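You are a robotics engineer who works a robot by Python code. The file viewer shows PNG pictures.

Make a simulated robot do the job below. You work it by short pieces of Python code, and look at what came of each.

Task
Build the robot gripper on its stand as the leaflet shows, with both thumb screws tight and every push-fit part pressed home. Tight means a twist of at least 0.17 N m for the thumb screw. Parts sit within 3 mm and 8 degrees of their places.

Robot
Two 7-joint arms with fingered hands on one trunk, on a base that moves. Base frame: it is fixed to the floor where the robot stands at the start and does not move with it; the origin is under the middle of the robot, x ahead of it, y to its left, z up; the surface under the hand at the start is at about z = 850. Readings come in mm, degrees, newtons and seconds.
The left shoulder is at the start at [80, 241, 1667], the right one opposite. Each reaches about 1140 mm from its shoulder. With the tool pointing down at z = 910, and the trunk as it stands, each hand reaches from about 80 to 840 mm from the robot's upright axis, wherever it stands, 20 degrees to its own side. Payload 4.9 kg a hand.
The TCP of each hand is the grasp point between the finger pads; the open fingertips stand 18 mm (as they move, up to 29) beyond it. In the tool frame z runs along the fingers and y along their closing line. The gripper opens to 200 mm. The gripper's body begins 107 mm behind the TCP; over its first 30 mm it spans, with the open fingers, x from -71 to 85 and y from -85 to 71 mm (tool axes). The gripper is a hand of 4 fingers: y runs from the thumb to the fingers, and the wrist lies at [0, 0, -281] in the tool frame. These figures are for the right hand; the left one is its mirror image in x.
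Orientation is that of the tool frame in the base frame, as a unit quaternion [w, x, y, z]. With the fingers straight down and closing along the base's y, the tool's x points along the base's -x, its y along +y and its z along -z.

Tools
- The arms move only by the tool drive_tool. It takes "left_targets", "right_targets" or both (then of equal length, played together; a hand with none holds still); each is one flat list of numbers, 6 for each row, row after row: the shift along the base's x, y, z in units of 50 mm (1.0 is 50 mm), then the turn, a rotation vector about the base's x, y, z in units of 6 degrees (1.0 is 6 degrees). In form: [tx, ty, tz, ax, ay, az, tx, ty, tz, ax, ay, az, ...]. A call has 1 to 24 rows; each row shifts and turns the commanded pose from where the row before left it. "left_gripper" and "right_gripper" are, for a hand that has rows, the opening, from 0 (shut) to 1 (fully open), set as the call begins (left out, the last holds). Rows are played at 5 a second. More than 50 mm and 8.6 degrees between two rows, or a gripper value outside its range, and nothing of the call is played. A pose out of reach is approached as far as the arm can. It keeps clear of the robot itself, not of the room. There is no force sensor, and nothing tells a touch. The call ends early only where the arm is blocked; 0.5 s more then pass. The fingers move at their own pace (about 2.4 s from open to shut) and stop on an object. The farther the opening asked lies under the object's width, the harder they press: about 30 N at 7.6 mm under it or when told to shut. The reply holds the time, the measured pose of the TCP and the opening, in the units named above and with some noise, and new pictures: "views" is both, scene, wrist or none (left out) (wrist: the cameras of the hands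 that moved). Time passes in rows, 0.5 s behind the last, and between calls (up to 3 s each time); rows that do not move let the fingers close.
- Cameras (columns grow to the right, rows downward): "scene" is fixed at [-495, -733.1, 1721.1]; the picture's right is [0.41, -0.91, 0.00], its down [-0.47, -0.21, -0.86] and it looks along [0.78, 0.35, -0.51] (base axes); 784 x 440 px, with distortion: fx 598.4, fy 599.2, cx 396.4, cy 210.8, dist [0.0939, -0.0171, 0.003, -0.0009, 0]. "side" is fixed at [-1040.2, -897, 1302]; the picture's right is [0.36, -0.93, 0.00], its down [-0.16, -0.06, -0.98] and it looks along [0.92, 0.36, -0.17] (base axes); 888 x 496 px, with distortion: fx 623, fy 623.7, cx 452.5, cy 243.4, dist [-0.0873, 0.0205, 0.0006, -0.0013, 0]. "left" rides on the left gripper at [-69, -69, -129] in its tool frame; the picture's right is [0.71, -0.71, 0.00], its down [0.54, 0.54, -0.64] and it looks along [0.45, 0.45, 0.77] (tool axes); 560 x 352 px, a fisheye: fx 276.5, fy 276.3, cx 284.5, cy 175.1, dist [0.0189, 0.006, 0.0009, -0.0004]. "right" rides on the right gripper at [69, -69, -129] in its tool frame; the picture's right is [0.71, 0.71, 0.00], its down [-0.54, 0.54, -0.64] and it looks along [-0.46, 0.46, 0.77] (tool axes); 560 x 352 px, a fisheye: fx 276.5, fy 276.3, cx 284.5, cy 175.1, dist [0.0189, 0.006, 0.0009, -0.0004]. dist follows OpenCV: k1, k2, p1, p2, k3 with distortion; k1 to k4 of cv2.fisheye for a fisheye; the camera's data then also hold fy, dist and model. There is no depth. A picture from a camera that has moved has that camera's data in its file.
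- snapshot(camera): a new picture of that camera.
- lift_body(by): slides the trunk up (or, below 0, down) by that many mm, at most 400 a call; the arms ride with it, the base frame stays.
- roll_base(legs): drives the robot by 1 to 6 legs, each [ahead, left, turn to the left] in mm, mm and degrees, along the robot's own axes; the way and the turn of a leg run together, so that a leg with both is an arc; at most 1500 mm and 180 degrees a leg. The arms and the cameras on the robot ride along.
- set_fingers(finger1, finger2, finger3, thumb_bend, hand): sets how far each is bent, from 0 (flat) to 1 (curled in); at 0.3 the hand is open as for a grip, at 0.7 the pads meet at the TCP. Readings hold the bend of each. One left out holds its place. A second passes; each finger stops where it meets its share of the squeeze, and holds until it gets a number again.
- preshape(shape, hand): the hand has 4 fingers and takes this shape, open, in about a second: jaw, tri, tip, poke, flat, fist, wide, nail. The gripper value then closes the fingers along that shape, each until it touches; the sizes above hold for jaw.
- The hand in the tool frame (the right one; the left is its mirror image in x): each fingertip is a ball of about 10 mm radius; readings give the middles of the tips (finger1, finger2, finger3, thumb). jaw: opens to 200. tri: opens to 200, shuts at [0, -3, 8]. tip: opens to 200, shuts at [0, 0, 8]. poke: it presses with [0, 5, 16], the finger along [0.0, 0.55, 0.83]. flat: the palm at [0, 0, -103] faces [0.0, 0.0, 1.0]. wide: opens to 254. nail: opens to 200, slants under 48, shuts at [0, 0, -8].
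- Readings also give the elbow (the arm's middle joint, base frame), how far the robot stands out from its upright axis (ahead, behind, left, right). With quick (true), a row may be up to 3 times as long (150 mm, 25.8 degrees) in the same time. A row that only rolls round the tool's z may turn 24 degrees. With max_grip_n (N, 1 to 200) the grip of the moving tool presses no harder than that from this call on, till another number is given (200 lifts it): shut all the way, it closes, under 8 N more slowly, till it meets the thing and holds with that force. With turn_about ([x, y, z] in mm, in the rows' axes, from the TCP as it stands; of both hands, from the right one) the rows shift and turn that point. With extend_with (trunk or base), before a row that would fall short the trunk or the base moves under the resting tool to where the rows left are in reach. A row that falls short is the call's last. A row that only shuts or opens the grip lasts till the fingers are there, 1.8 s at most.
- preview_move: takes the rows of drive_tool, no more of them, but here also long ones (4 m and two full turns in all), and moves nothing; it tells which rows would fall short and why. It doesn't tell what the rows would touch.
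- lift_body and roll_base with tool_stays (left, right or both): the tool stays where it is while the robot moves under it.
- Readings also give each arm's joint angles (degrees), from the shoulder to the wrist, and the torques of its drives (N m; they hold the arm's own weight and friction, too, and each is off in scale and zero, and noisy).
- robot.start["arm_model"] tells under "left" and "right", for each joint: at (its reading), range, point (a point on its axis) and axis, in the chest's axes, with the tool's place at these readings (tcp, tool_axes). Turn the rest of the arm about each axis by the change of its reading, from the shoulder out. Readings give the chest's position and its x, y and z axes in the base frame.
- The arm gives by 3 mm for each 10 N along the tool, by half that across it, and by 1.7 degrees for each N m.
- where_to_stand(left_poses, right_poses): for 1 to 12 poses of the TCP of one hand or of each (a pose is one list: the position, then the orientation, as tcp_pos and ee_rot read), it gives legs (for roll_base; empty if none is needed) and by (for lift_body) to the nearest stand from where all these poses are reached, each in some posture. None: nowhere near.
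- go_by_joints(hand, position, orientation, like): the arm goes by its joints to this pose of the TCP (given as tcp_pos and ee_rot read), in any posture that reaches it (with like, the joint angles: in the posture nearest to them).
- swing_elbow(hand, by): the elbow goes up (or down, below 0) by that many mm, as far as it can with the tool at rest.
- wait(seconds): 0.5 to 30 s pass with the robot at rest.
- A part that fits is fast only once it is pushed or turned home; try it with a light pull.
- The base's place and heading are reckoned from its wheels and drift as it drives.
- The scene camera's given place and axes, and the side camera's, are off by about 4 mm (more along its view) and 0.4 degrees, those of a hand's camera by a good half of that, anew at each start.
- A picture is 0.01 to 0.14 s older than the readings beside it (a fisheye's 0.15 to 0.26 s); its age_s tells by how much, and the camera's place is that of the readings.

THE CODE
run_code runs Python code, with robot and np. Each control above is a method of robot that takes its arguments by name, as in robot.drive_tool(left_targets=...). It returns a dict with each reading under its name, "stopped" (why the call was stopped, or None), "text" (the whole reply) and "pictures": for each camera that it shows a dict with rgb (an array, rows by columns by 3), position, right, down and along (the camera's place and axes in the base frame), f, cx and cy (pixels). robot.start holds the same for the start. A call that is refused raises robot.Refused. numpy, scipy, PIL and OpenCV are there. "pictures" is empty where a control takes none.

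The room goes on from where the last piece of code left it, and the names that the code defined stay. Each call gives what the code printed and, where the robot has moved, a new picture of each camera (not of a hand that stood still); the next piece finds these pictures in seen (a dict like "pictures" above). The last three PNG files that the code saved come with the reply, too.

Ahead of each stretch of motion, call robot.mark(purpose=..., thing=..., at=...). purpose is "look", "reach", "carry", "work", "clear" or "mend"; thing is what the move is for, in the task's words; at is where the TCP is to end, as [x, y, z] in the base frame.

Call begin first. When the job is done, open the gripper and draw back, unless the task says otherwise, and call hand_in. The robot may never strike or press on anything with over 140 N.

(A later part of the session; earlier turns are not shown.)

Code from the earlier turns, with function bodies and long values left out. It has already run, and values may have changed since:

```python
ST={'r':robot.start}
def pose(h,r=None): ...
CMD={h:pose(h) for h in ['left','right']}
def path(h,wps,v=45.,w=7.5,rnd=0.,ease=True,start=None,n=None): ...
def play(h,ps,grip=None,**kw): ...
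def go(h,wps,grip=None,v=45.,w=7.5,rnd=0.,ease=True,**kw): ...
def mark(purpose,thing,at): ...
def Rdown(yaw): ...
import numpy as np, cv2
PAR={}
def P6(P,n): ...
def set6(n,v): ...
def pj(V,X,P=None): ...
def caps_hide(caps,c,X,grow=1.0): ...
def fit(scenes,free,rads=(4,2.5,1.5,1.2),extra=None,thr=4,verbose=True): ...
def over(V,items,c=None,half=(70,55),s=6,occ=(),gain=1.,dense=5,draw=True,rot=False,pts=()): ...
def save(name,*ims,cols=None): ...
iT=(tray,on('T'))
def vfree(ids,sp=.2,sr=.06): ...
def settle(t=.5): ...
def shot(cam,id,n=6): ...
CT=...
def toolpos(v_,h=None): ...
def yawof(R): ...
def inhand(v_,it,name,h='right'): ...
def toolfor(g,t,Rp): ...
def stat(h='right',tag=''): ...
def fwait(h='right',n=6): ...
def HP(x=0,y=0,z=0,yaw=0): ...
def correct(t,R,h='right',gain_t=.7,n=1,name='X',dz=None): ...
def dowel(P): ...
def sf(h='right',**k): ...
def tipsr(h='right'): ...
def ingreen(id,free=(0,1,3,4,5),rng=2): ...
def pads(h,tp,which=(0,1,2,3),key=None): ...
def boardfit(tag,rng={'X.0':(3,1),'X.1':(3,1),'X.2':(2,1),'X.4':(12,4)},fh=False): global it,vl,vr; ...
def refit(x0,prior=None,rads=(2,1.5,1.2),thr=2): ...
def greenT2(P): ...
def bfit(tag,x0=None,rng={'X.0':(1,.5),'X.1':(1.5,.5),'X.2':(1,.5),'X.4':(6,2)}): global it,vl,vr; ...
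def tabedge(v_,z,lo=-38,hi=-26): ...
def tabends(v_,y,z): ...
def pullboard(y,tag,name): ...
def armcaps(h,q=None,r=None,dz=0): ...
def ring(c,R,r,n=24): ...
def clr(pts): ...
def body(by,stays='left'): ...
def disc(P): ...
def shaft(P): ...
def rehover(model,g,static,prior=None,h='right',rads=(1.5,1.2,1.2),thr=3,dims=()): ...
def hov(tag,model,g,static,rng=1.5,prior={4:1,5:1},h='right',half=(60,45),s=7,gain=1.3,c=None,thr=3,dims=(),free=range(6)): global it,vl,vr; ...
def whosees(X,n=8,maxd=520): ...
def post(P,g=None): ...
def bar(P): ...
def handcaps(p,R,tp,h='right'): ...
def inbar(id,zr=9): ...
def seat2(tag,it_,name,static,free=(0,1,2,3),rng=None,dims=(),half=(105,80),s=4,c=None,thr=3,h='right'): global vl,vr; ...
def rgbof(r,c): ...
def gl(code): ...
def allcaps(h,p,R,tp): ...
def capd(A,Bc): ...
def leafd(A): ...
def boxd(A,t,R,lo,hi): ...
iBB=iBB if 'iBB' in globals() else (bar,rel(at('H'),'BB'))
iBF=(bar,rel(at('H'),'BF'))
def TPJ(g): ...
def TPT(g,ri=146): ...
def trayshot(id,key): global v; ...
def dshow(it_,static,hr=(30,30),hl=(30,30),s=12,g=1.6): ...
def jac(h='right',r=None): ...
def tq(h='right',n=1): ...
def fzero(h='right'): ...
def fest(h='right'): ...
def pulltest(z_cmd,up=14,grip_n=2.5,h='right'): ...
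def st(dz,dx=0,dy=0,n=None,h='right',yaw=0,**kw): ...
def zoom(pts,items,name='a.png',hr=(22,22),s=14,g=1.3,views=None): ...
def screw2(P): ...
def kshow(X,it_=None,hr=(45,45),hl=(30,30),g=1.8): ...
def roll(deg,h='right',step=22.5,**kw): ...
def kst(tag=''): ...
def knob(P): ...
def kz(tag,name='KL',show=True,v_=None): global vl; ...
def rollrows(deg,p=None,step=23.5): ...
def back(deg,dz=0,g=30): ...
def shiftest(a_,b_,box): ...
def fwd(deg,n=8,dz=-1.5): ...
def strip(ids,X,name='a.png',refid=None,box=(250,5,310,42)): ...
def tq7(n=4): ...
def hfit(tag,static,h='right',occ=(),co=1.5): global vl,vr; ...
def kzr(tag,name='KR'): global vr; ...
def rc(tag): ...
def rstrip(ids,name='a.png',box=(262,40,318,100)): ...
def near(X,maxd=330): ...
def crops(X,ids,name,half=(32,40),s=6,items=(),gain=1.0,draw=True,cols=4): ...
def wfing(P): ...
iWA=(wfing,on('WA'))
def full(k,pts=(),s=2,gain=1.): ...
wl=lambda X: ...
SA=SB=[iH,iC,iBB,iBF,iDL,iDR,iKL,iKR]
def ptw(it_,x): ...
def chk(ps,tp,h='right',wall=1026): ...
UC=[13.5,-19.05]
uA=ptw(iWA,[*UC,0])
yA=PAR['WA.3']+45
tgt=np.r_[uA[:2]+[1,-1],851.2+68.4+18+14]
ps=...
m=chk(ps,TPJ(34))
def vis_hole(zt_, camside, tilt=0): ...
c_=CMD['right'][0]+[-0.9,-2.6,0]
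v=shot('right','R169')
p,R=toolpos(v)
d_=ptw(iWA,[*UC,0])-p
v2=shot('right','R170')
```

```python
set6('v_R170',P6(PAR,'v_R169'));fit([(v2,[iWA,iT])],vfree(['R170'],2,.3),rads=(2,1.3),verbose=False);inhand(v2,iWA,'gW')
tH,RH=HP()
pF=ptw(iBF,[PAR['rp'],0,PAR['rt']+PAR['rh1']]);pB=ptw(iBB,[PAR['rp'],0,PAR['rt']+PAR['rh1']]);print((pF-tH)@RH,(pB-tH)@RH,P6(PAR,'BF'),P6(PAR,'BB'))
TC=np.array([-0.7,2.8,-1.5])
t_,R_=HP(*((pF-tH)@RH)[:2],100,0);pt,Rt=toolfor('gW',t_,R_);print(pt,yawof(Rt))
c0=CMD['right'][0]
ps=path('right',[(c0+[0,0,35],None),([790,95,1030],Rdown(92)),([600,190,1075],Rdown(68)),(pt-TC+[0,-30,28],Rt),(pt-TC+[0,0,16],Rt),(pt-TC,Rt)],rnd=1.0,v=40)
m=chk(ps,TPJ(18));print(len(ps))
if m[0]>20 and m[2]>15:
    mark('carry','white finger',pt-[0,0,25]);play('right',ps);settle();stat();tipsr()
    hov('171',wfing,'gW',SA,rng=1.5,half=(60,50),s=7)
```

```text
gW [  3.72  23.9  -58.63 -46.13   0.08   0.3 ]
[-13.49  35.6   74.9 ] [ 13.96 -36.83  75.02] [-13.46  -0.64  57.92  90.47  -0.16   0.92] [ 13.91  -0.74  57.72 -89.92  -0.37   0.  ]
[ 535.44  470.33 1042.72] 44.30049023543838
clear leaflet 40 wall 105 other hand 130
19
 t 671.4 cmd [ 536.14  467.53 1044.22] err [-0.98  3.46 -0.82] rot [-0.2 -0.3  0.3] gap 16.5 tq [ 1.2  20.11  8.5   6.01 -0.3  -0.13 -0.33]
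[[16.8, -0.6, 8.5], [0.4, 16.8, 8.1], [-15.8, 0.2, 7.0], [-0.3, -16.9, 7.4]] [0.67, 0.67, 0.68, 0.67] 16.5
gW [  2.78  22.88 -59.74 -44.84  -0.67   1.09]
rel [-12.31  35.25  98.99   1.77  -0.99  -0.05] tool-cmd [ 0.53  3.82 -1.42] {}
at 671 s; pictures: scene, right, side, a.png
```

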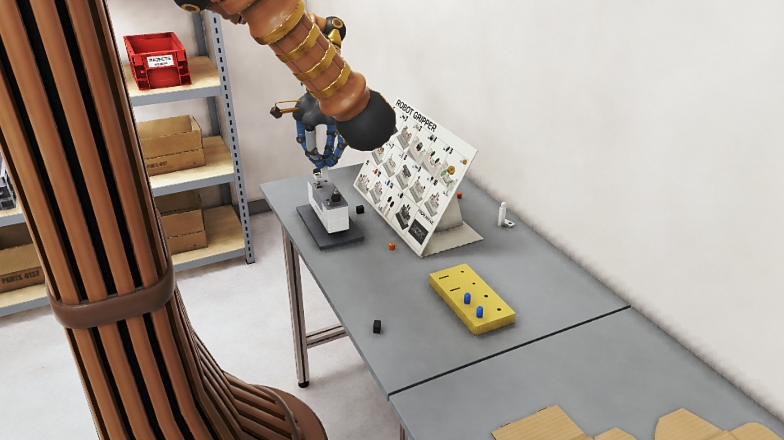

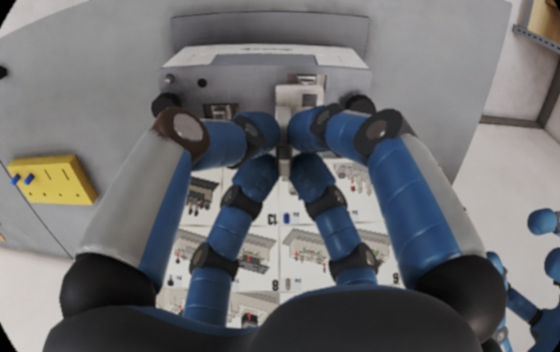

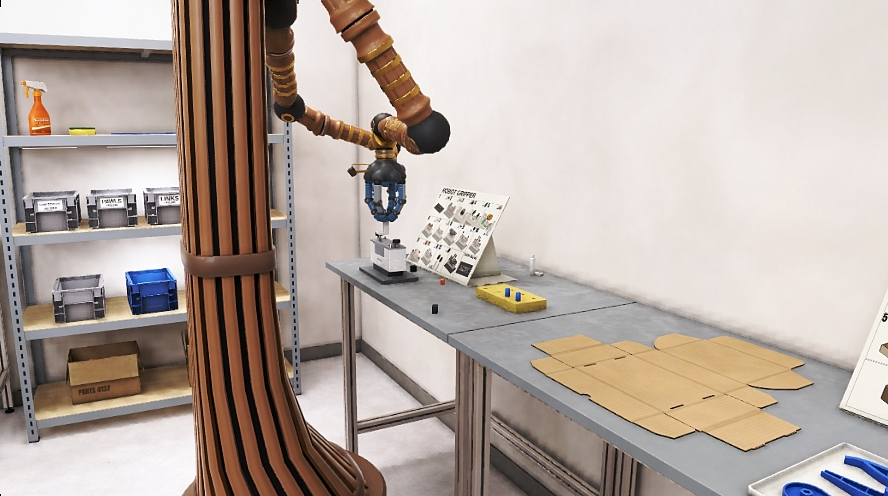

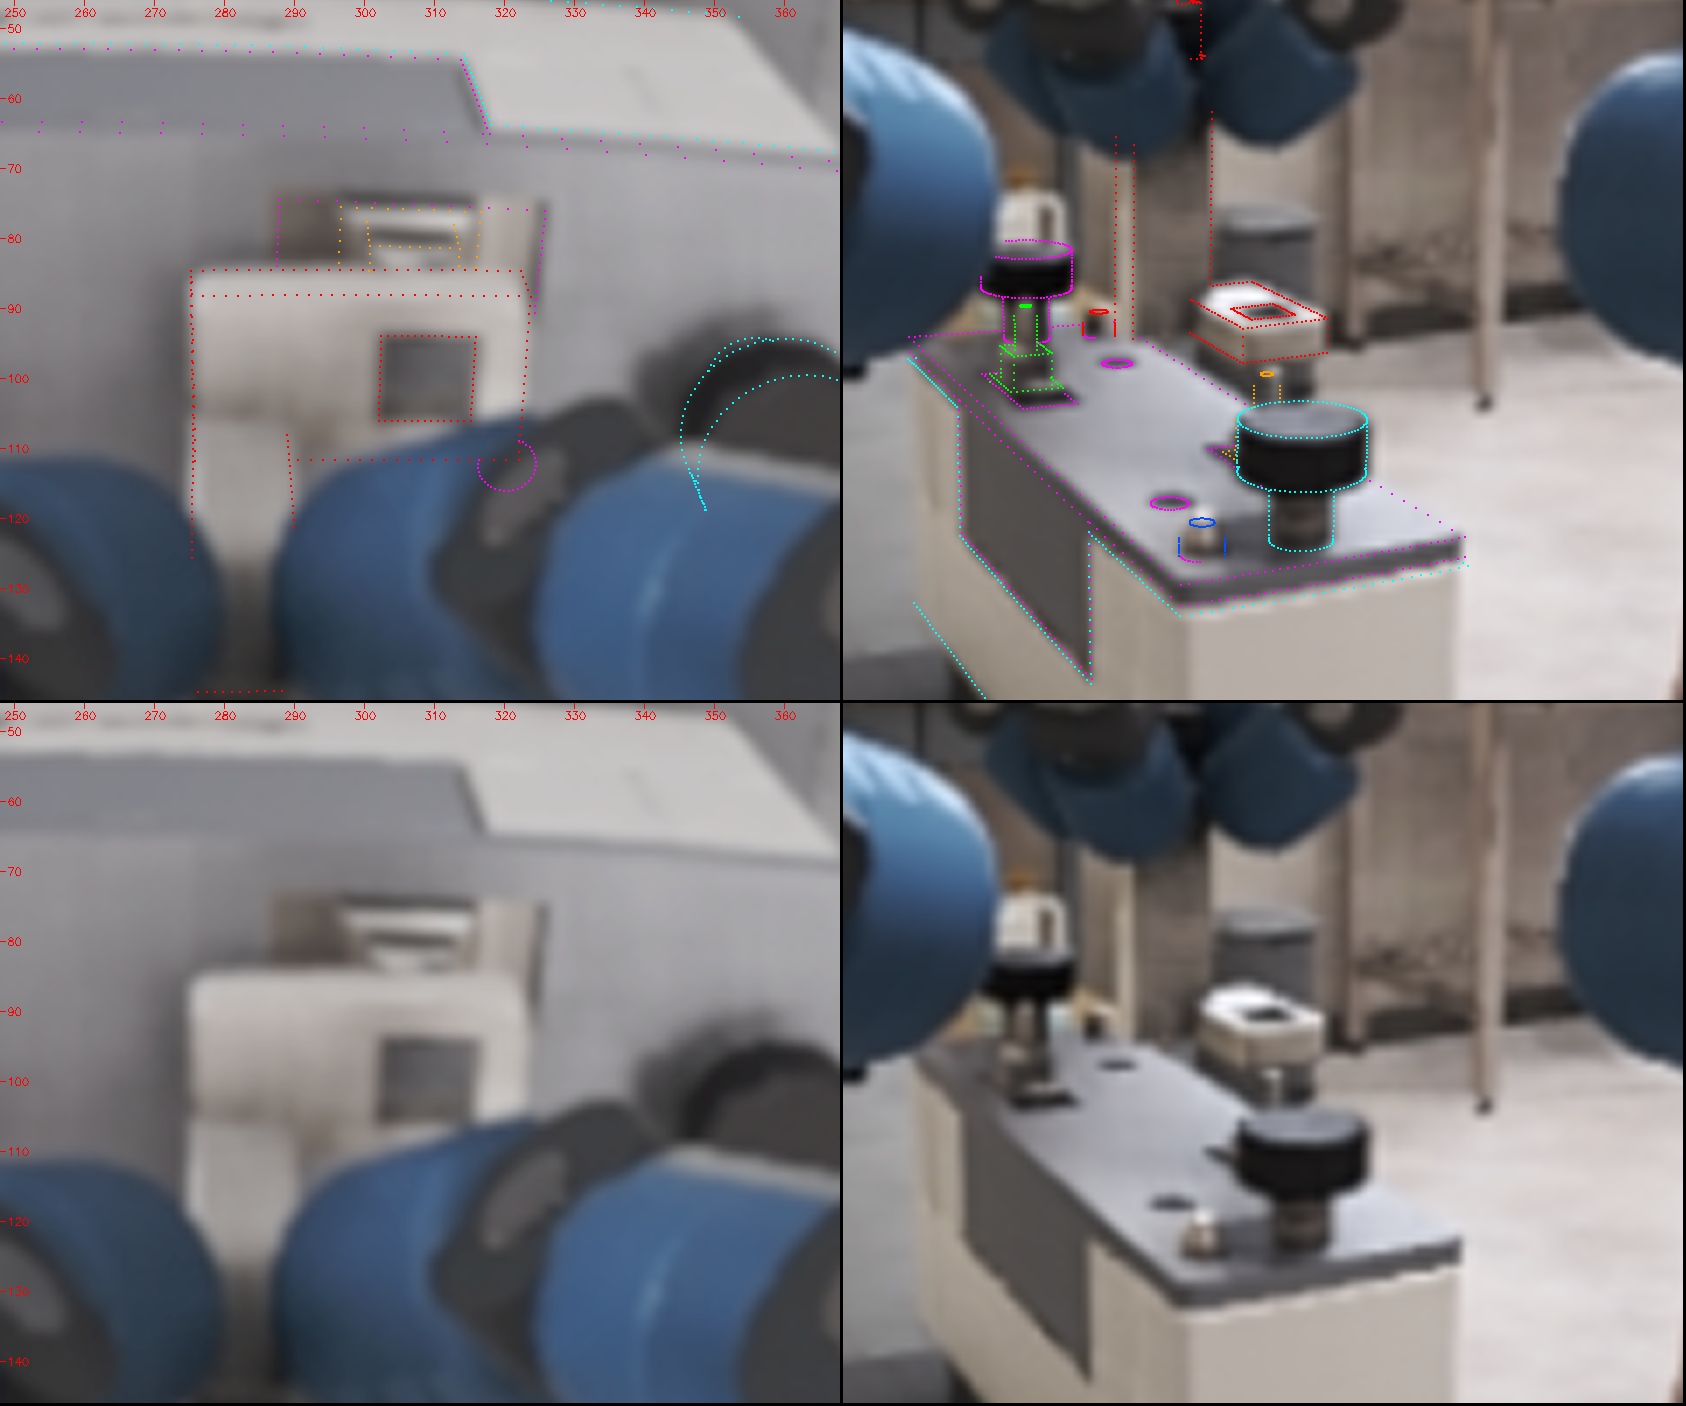

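```python
tgtH=np.array([-13.7,35.6]);t_,R_=HP(*tgtH,97.5,0.3)
w1=correct(t_,R_);w2=(w1[0]-[0,0,11.5],w1[1])
play('right',[w1,w1]+path('right',[w2],v=6,ease=False,start=w1));settle();stat();fzero()
hov('172',wfing,'gW',SA,rng=0,half=(35,35),s=12)
```

```text
corr [-1.38  0.39 -1.49] [ 0.99  0.   -1.47]
 t 673.1 cmd [ 534.17  466.85 1030.95] err [0.31 5.26 0.15] rot [-0.2  0.1  0.3] gap 16.5 tq [ 0.87 19.96  8.78  6.1  -0.3  -0.14 -0.23]
gW [  3.1   24.26 -58.5  -46.05   0.12   1.56]
rel [-14.21  36.66  86.28  -0.97  -0.01   1.13] tool-cmd [ 1.09  3.6  -2.44] {}
at 673 s; pictures: scene, right, side, a.png
```

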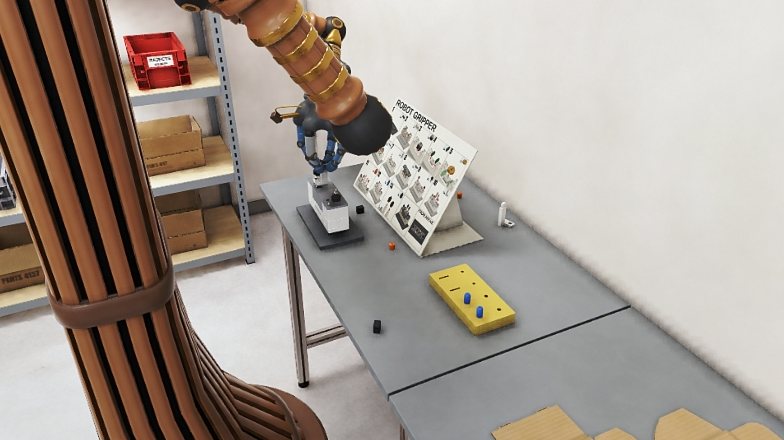

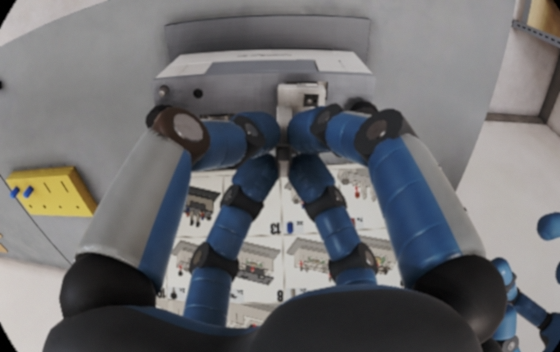

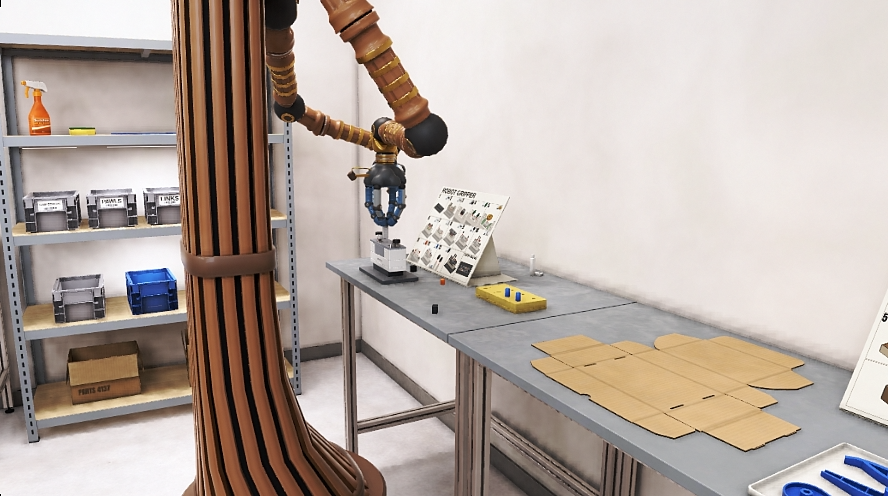

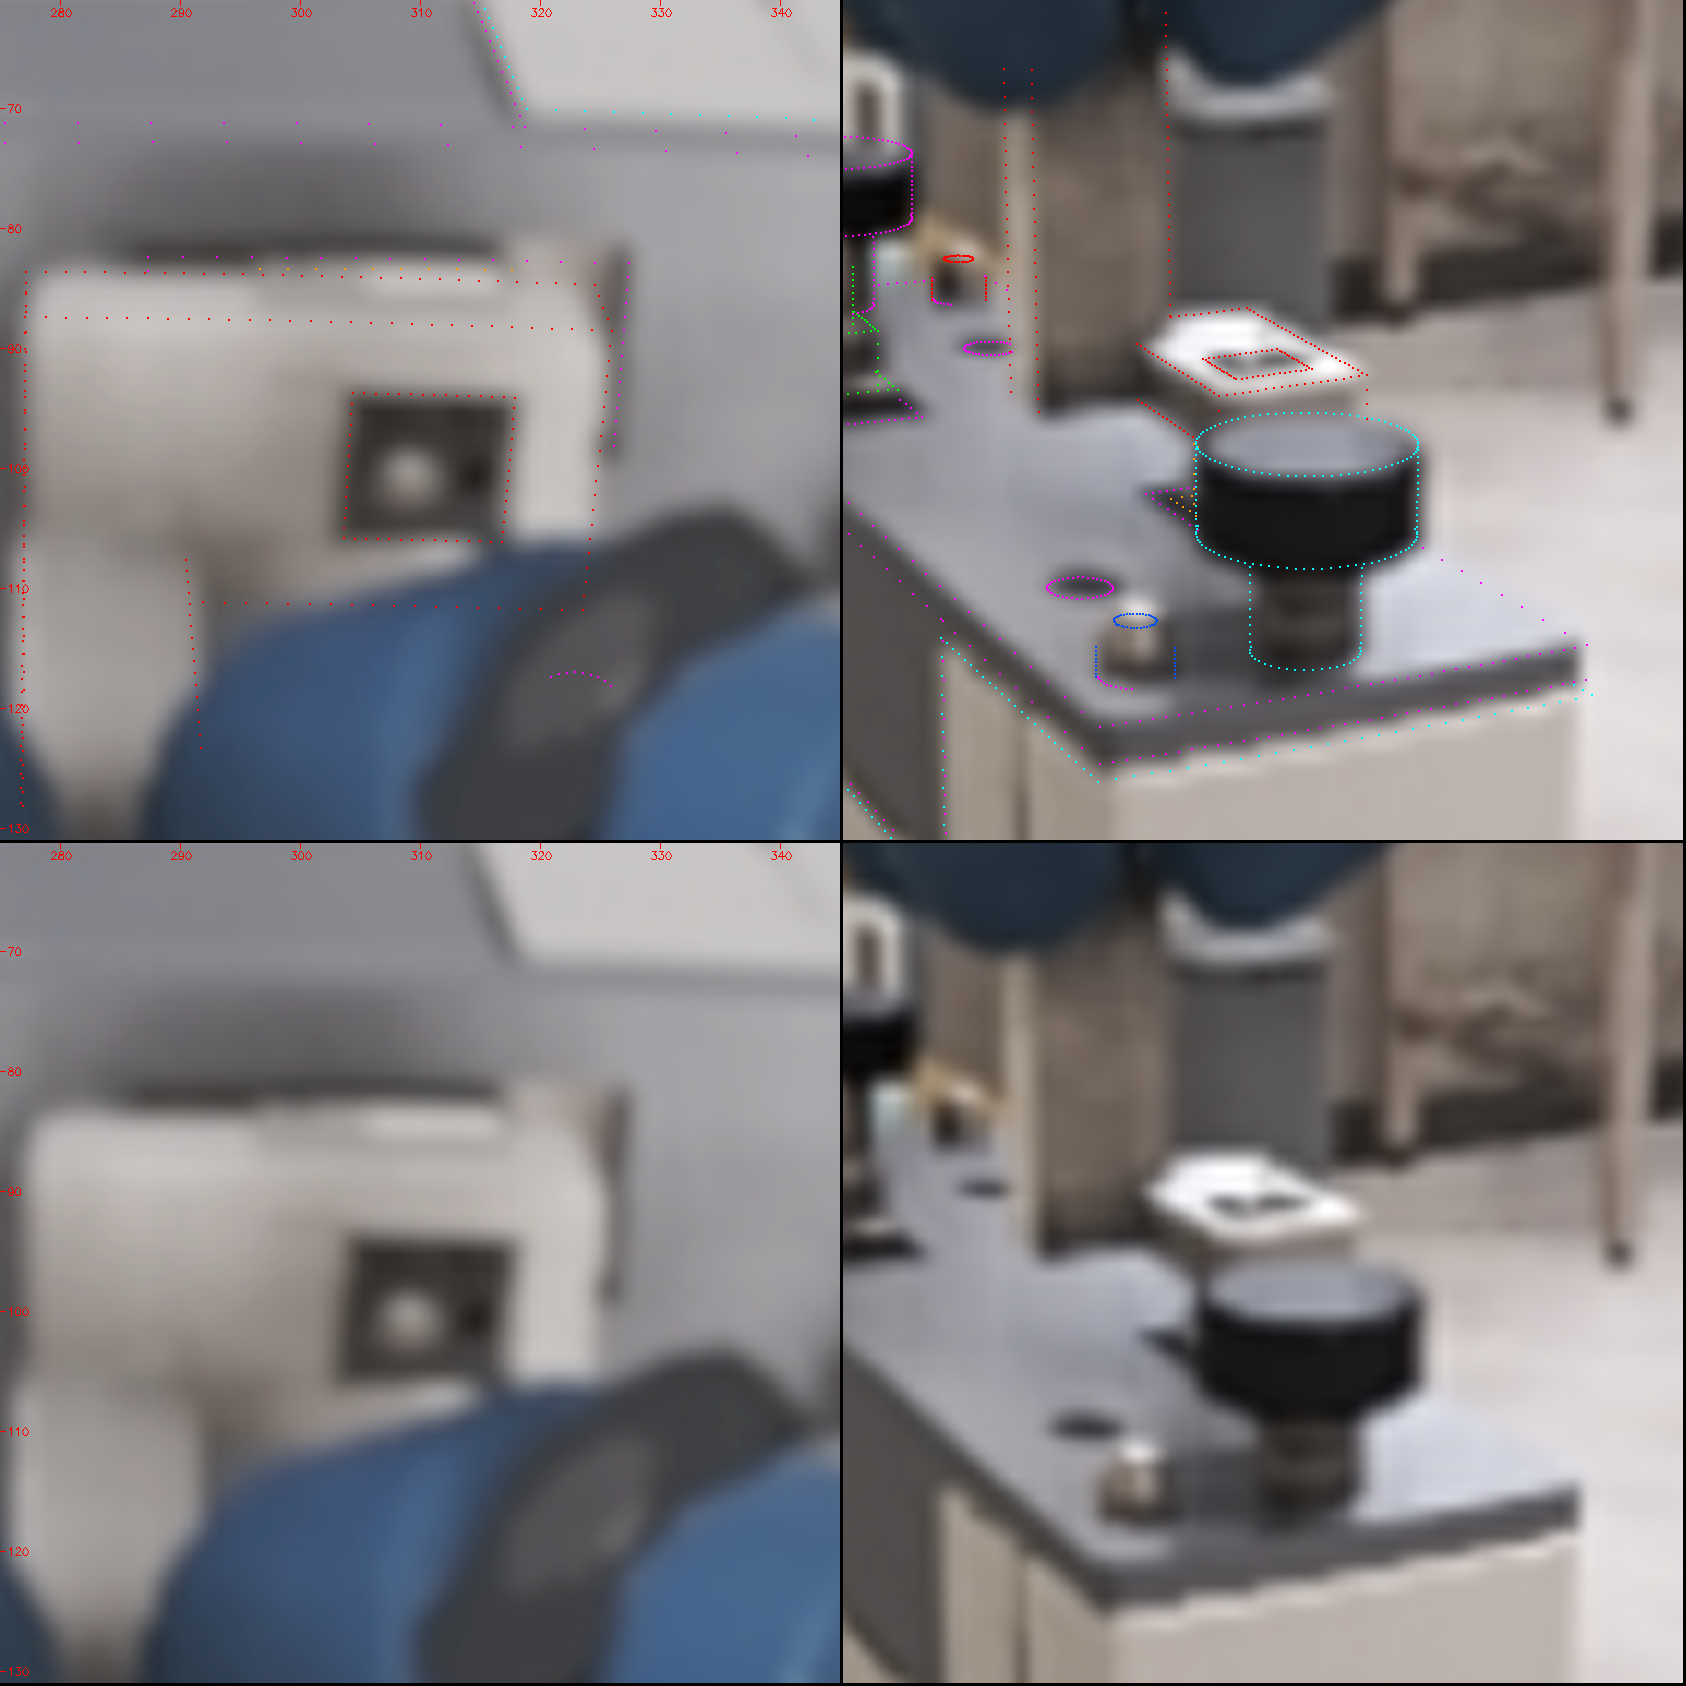

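```python
t_,R_=HP(-13.9,35.55,85,0.2);w1=correct(t_,R_,gain_t=.4);play('right',[w1]);settle();fzero()
hov('173',wfing,'gW',SA,rng=0,half=(35,35),s=12)
```

```text
corr [ 0.28 -1.12 -1.28] [-0.01 -1.13  1.17]
gW [  3.08  24.24 -58.28 -46.77   0.02   1.64]
rel [-13.36  36.06  85.54  -0.65   0.07   0.47] tool-cmd [ 1.35  3.91 -2.13] {}
at 674 s; pictures: scene, side, a.png
```

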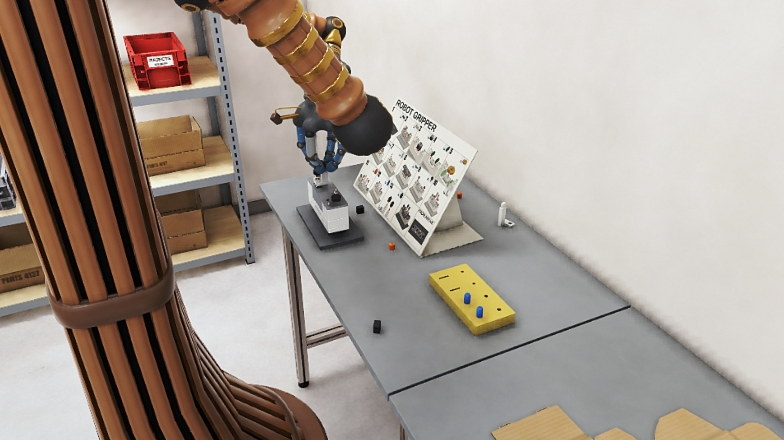

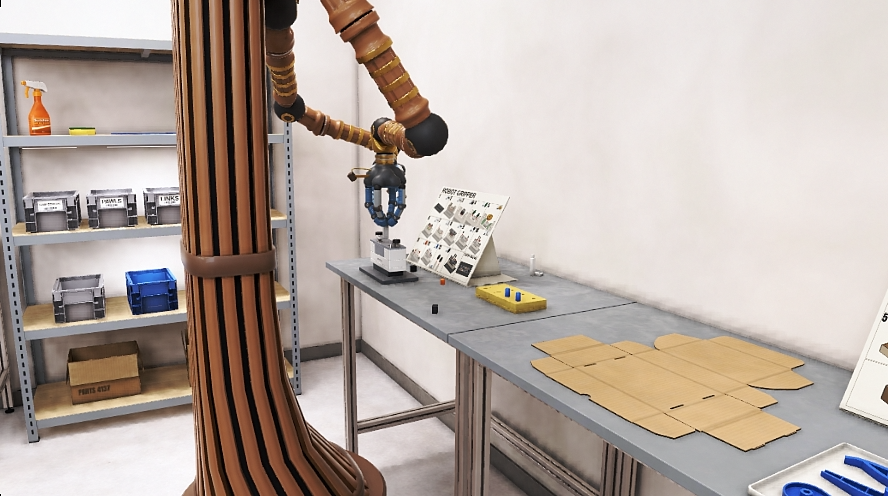

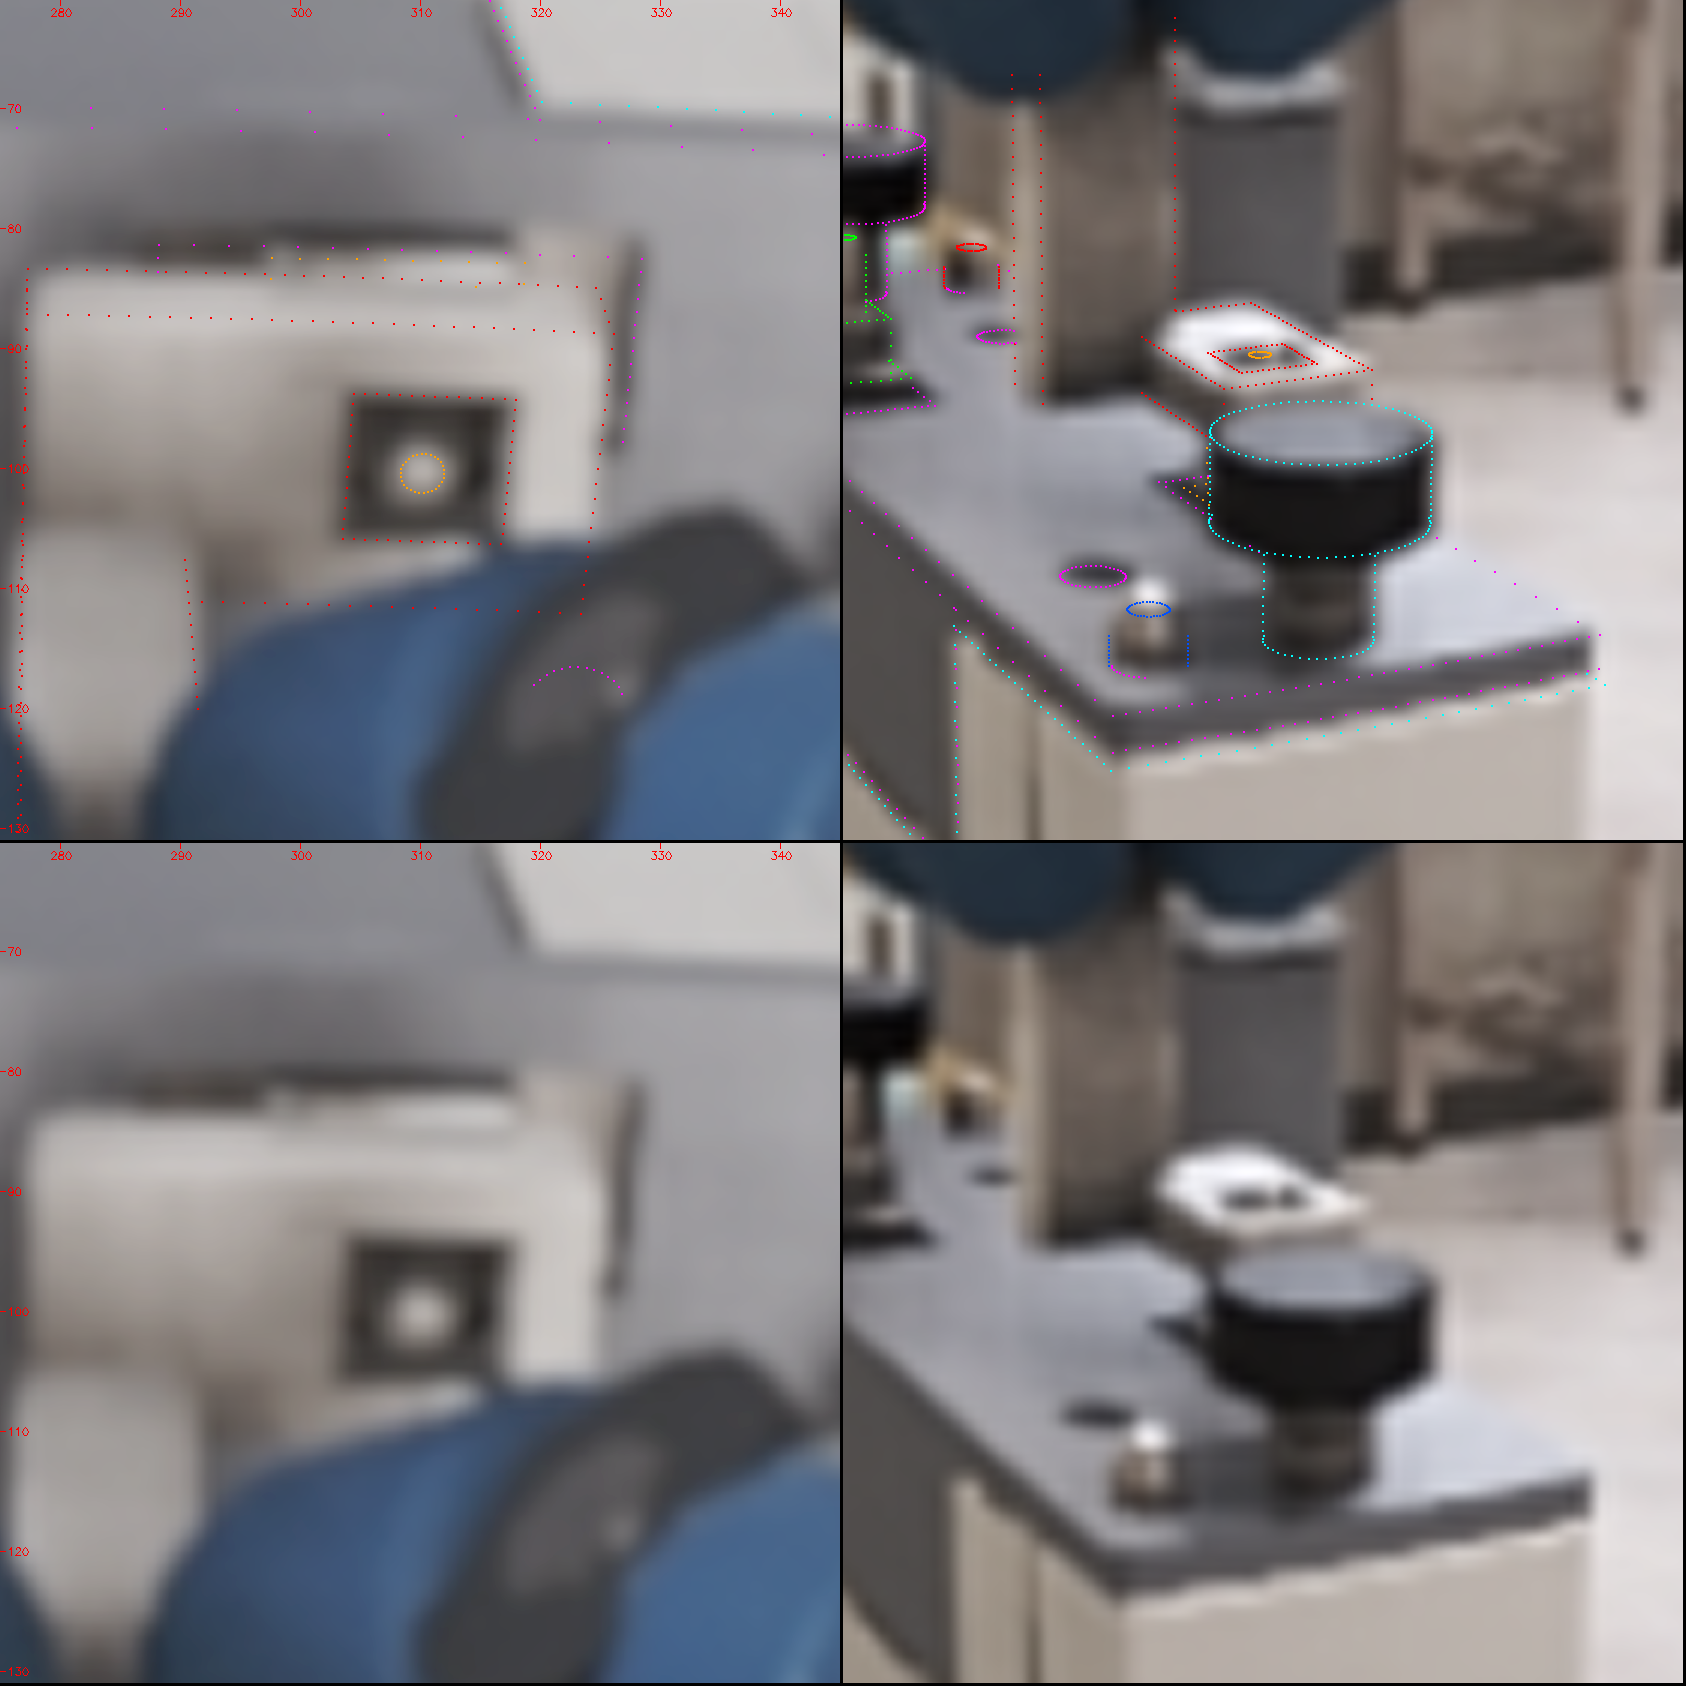

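```python
F=st(-3.5,0,-.45,yaw=.3)
for i in range(2):
    F=st(-3.5)
    if F>5: break
hov('174',wfing,'gW',SA,rng=0,half=(35,35),s=12)
```

```text
cmdz 1026.3 z 1027.3 yield 1.0 F [-0.4  0.4 -0.9] gap 16.5 xyerr [-0.5  3.6]
cmdz 1022.8 z 1024.3 yield 1.5 F [0.2 0.3 0.2] gap 16.6 xyerr [-0.1  3.2]
cmdz 1019.3 z 1020.1 yield 0.8 F [-0.2 -1.1  3.6] gap 16.9 xyerr [0.2 3.6]
gW [  4.63  24.87 -57.41 -47.97   0.96   0.34]
rel [-13.35  35.41  77.07  -1.53   1.36   0.28] tool-cmd [ 0.84  2.56 -0.91] {}
at 676 s; pictures: scene, right, side, a.png
```

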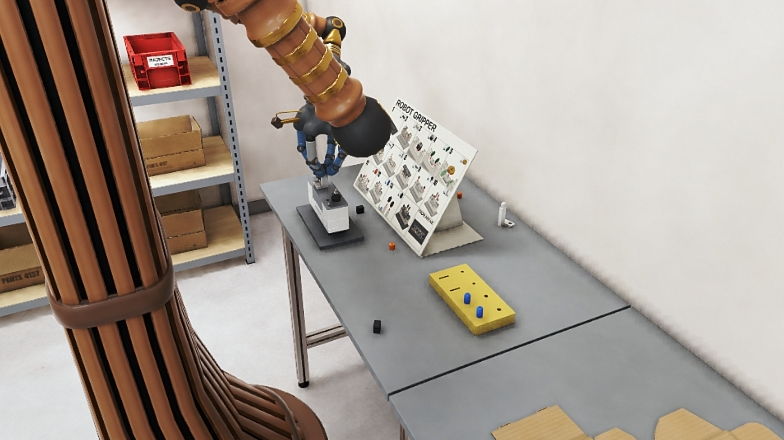

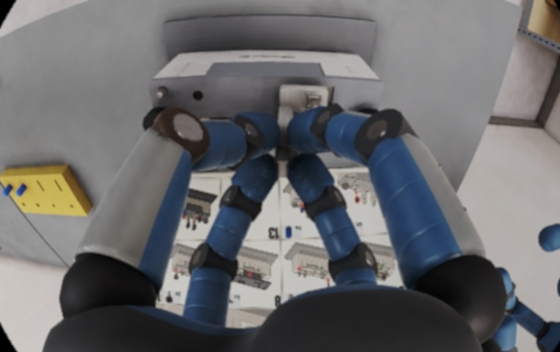

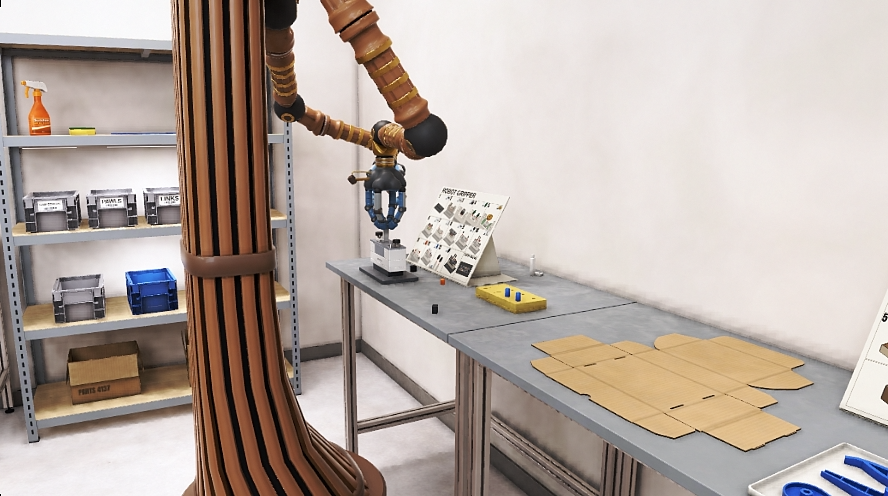

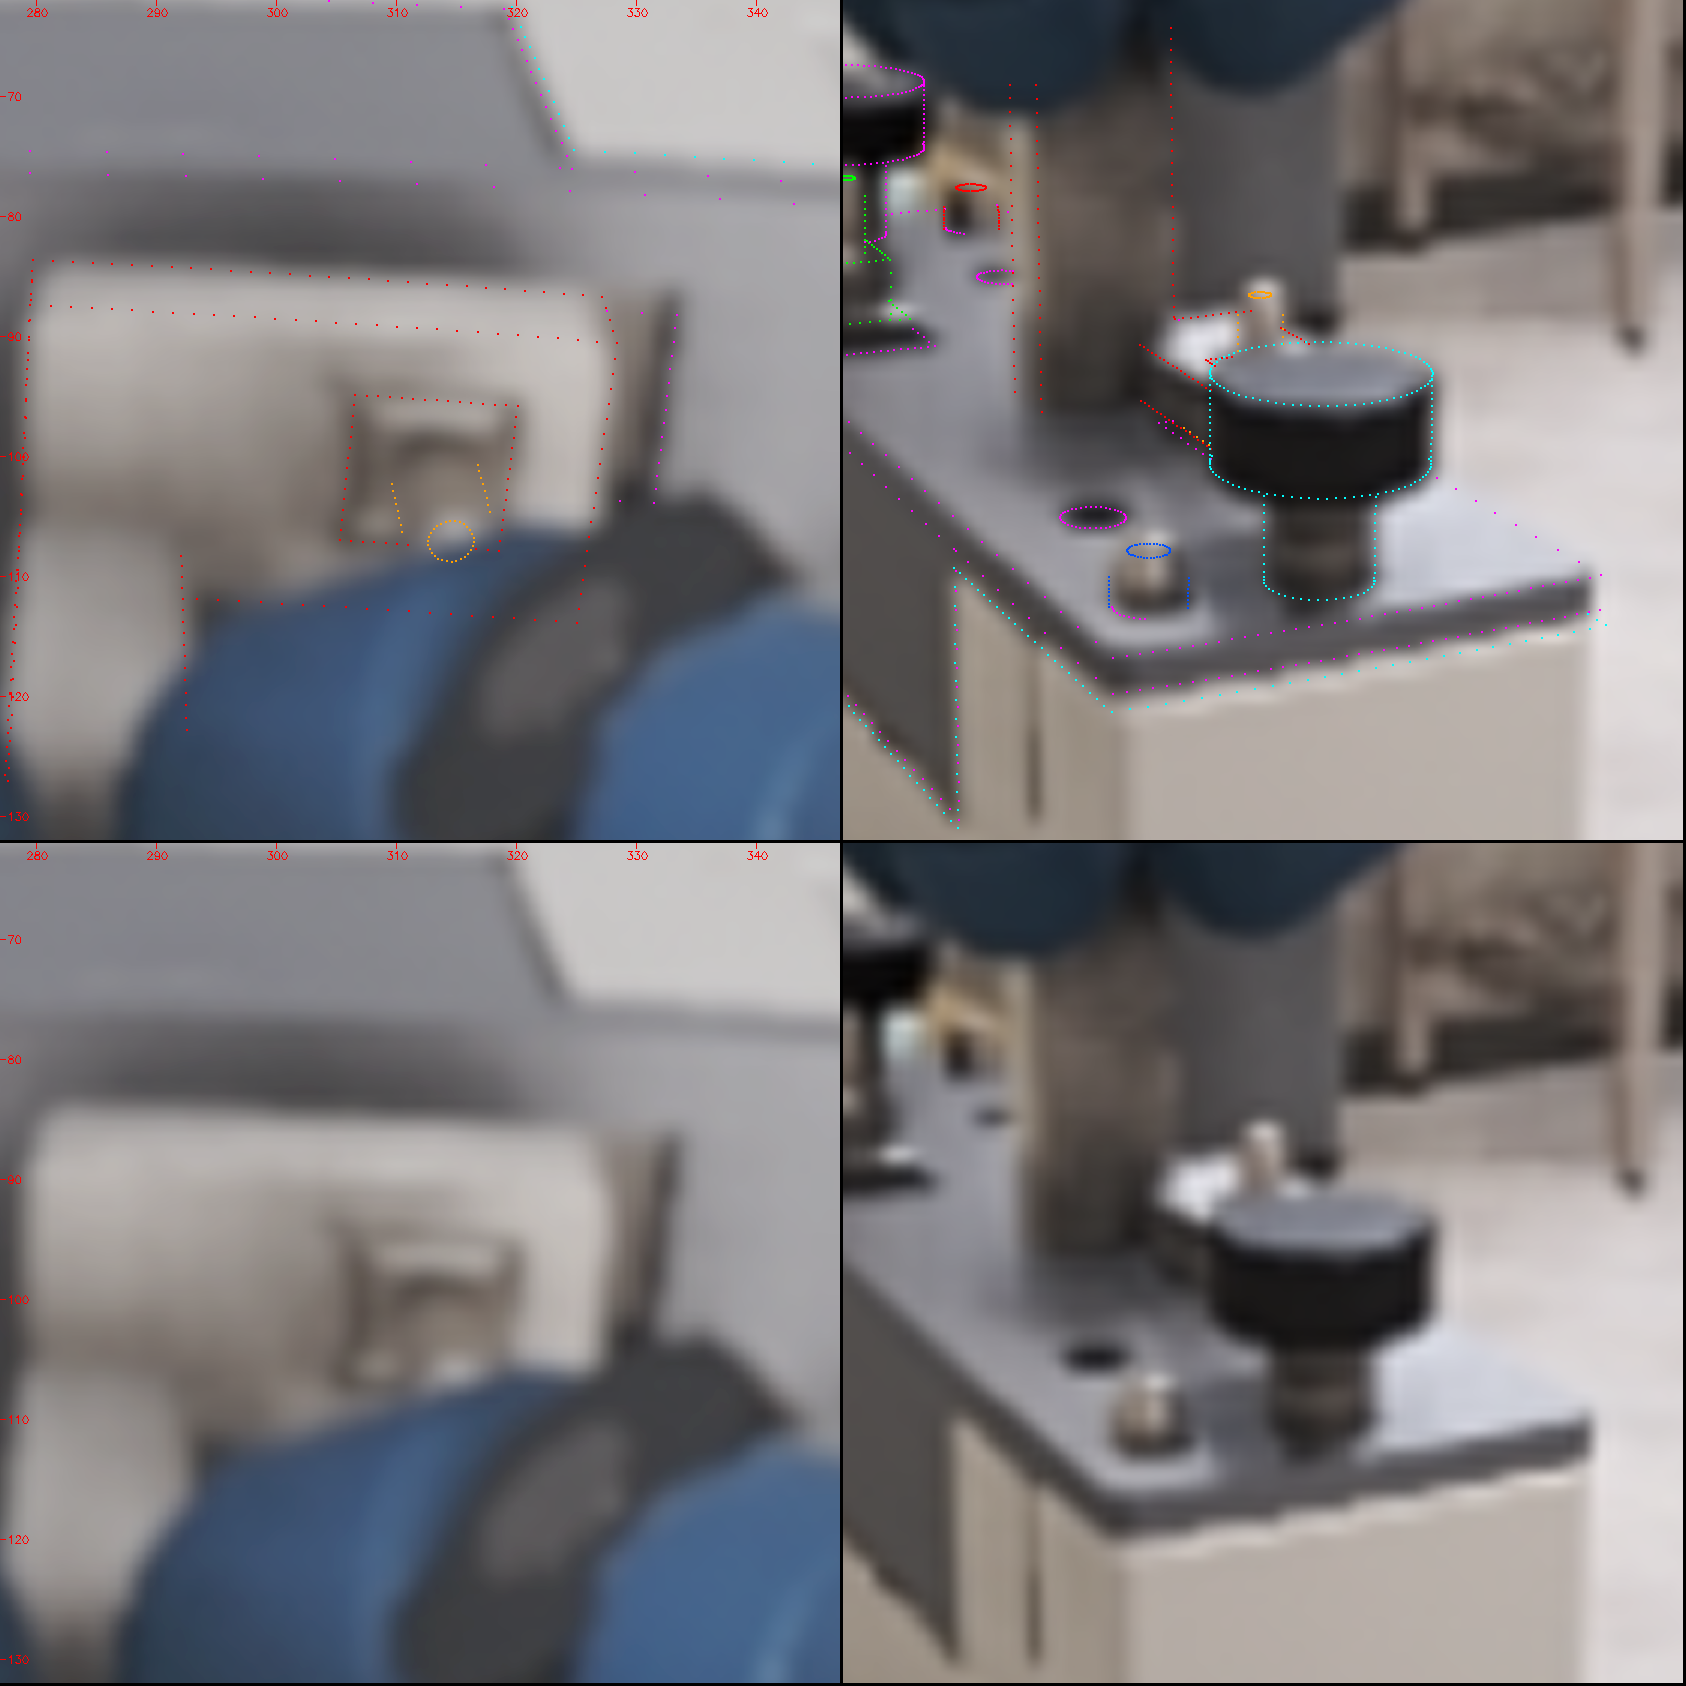

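```python
mark('work','white finger',CMD['right'][0]-[0,0,3])
F=st(-3.0);tipsr()
hov('175',wfing,'gW',SA,rng={'X.2':(3,.5)},half=(35,35),s=12)
```

```text
cmdz 1016.3 z 1018.9 yield 2.6 F [ 0.5 -3.2  8.5] gap 17.5 xyerr [0.2 1.1]
[[16.0, 0.5, 5.7], [-0.6, 15.7, 6.9], [-16.7, -0.9, 8.4], [-0.8, -16.1, 7.2]] [0.68, 0.68, 0.67, 0.66] 17.5
gW [  4.5   25.73 -55.43 -49.53   2.67   0.47]
rel [-13.38  35.82  77.66  -2.98   2.51   1.48] tool-cmd [1.45 2.45 0.71] {}
at 677 s; pictures: scene, side, a.png
```

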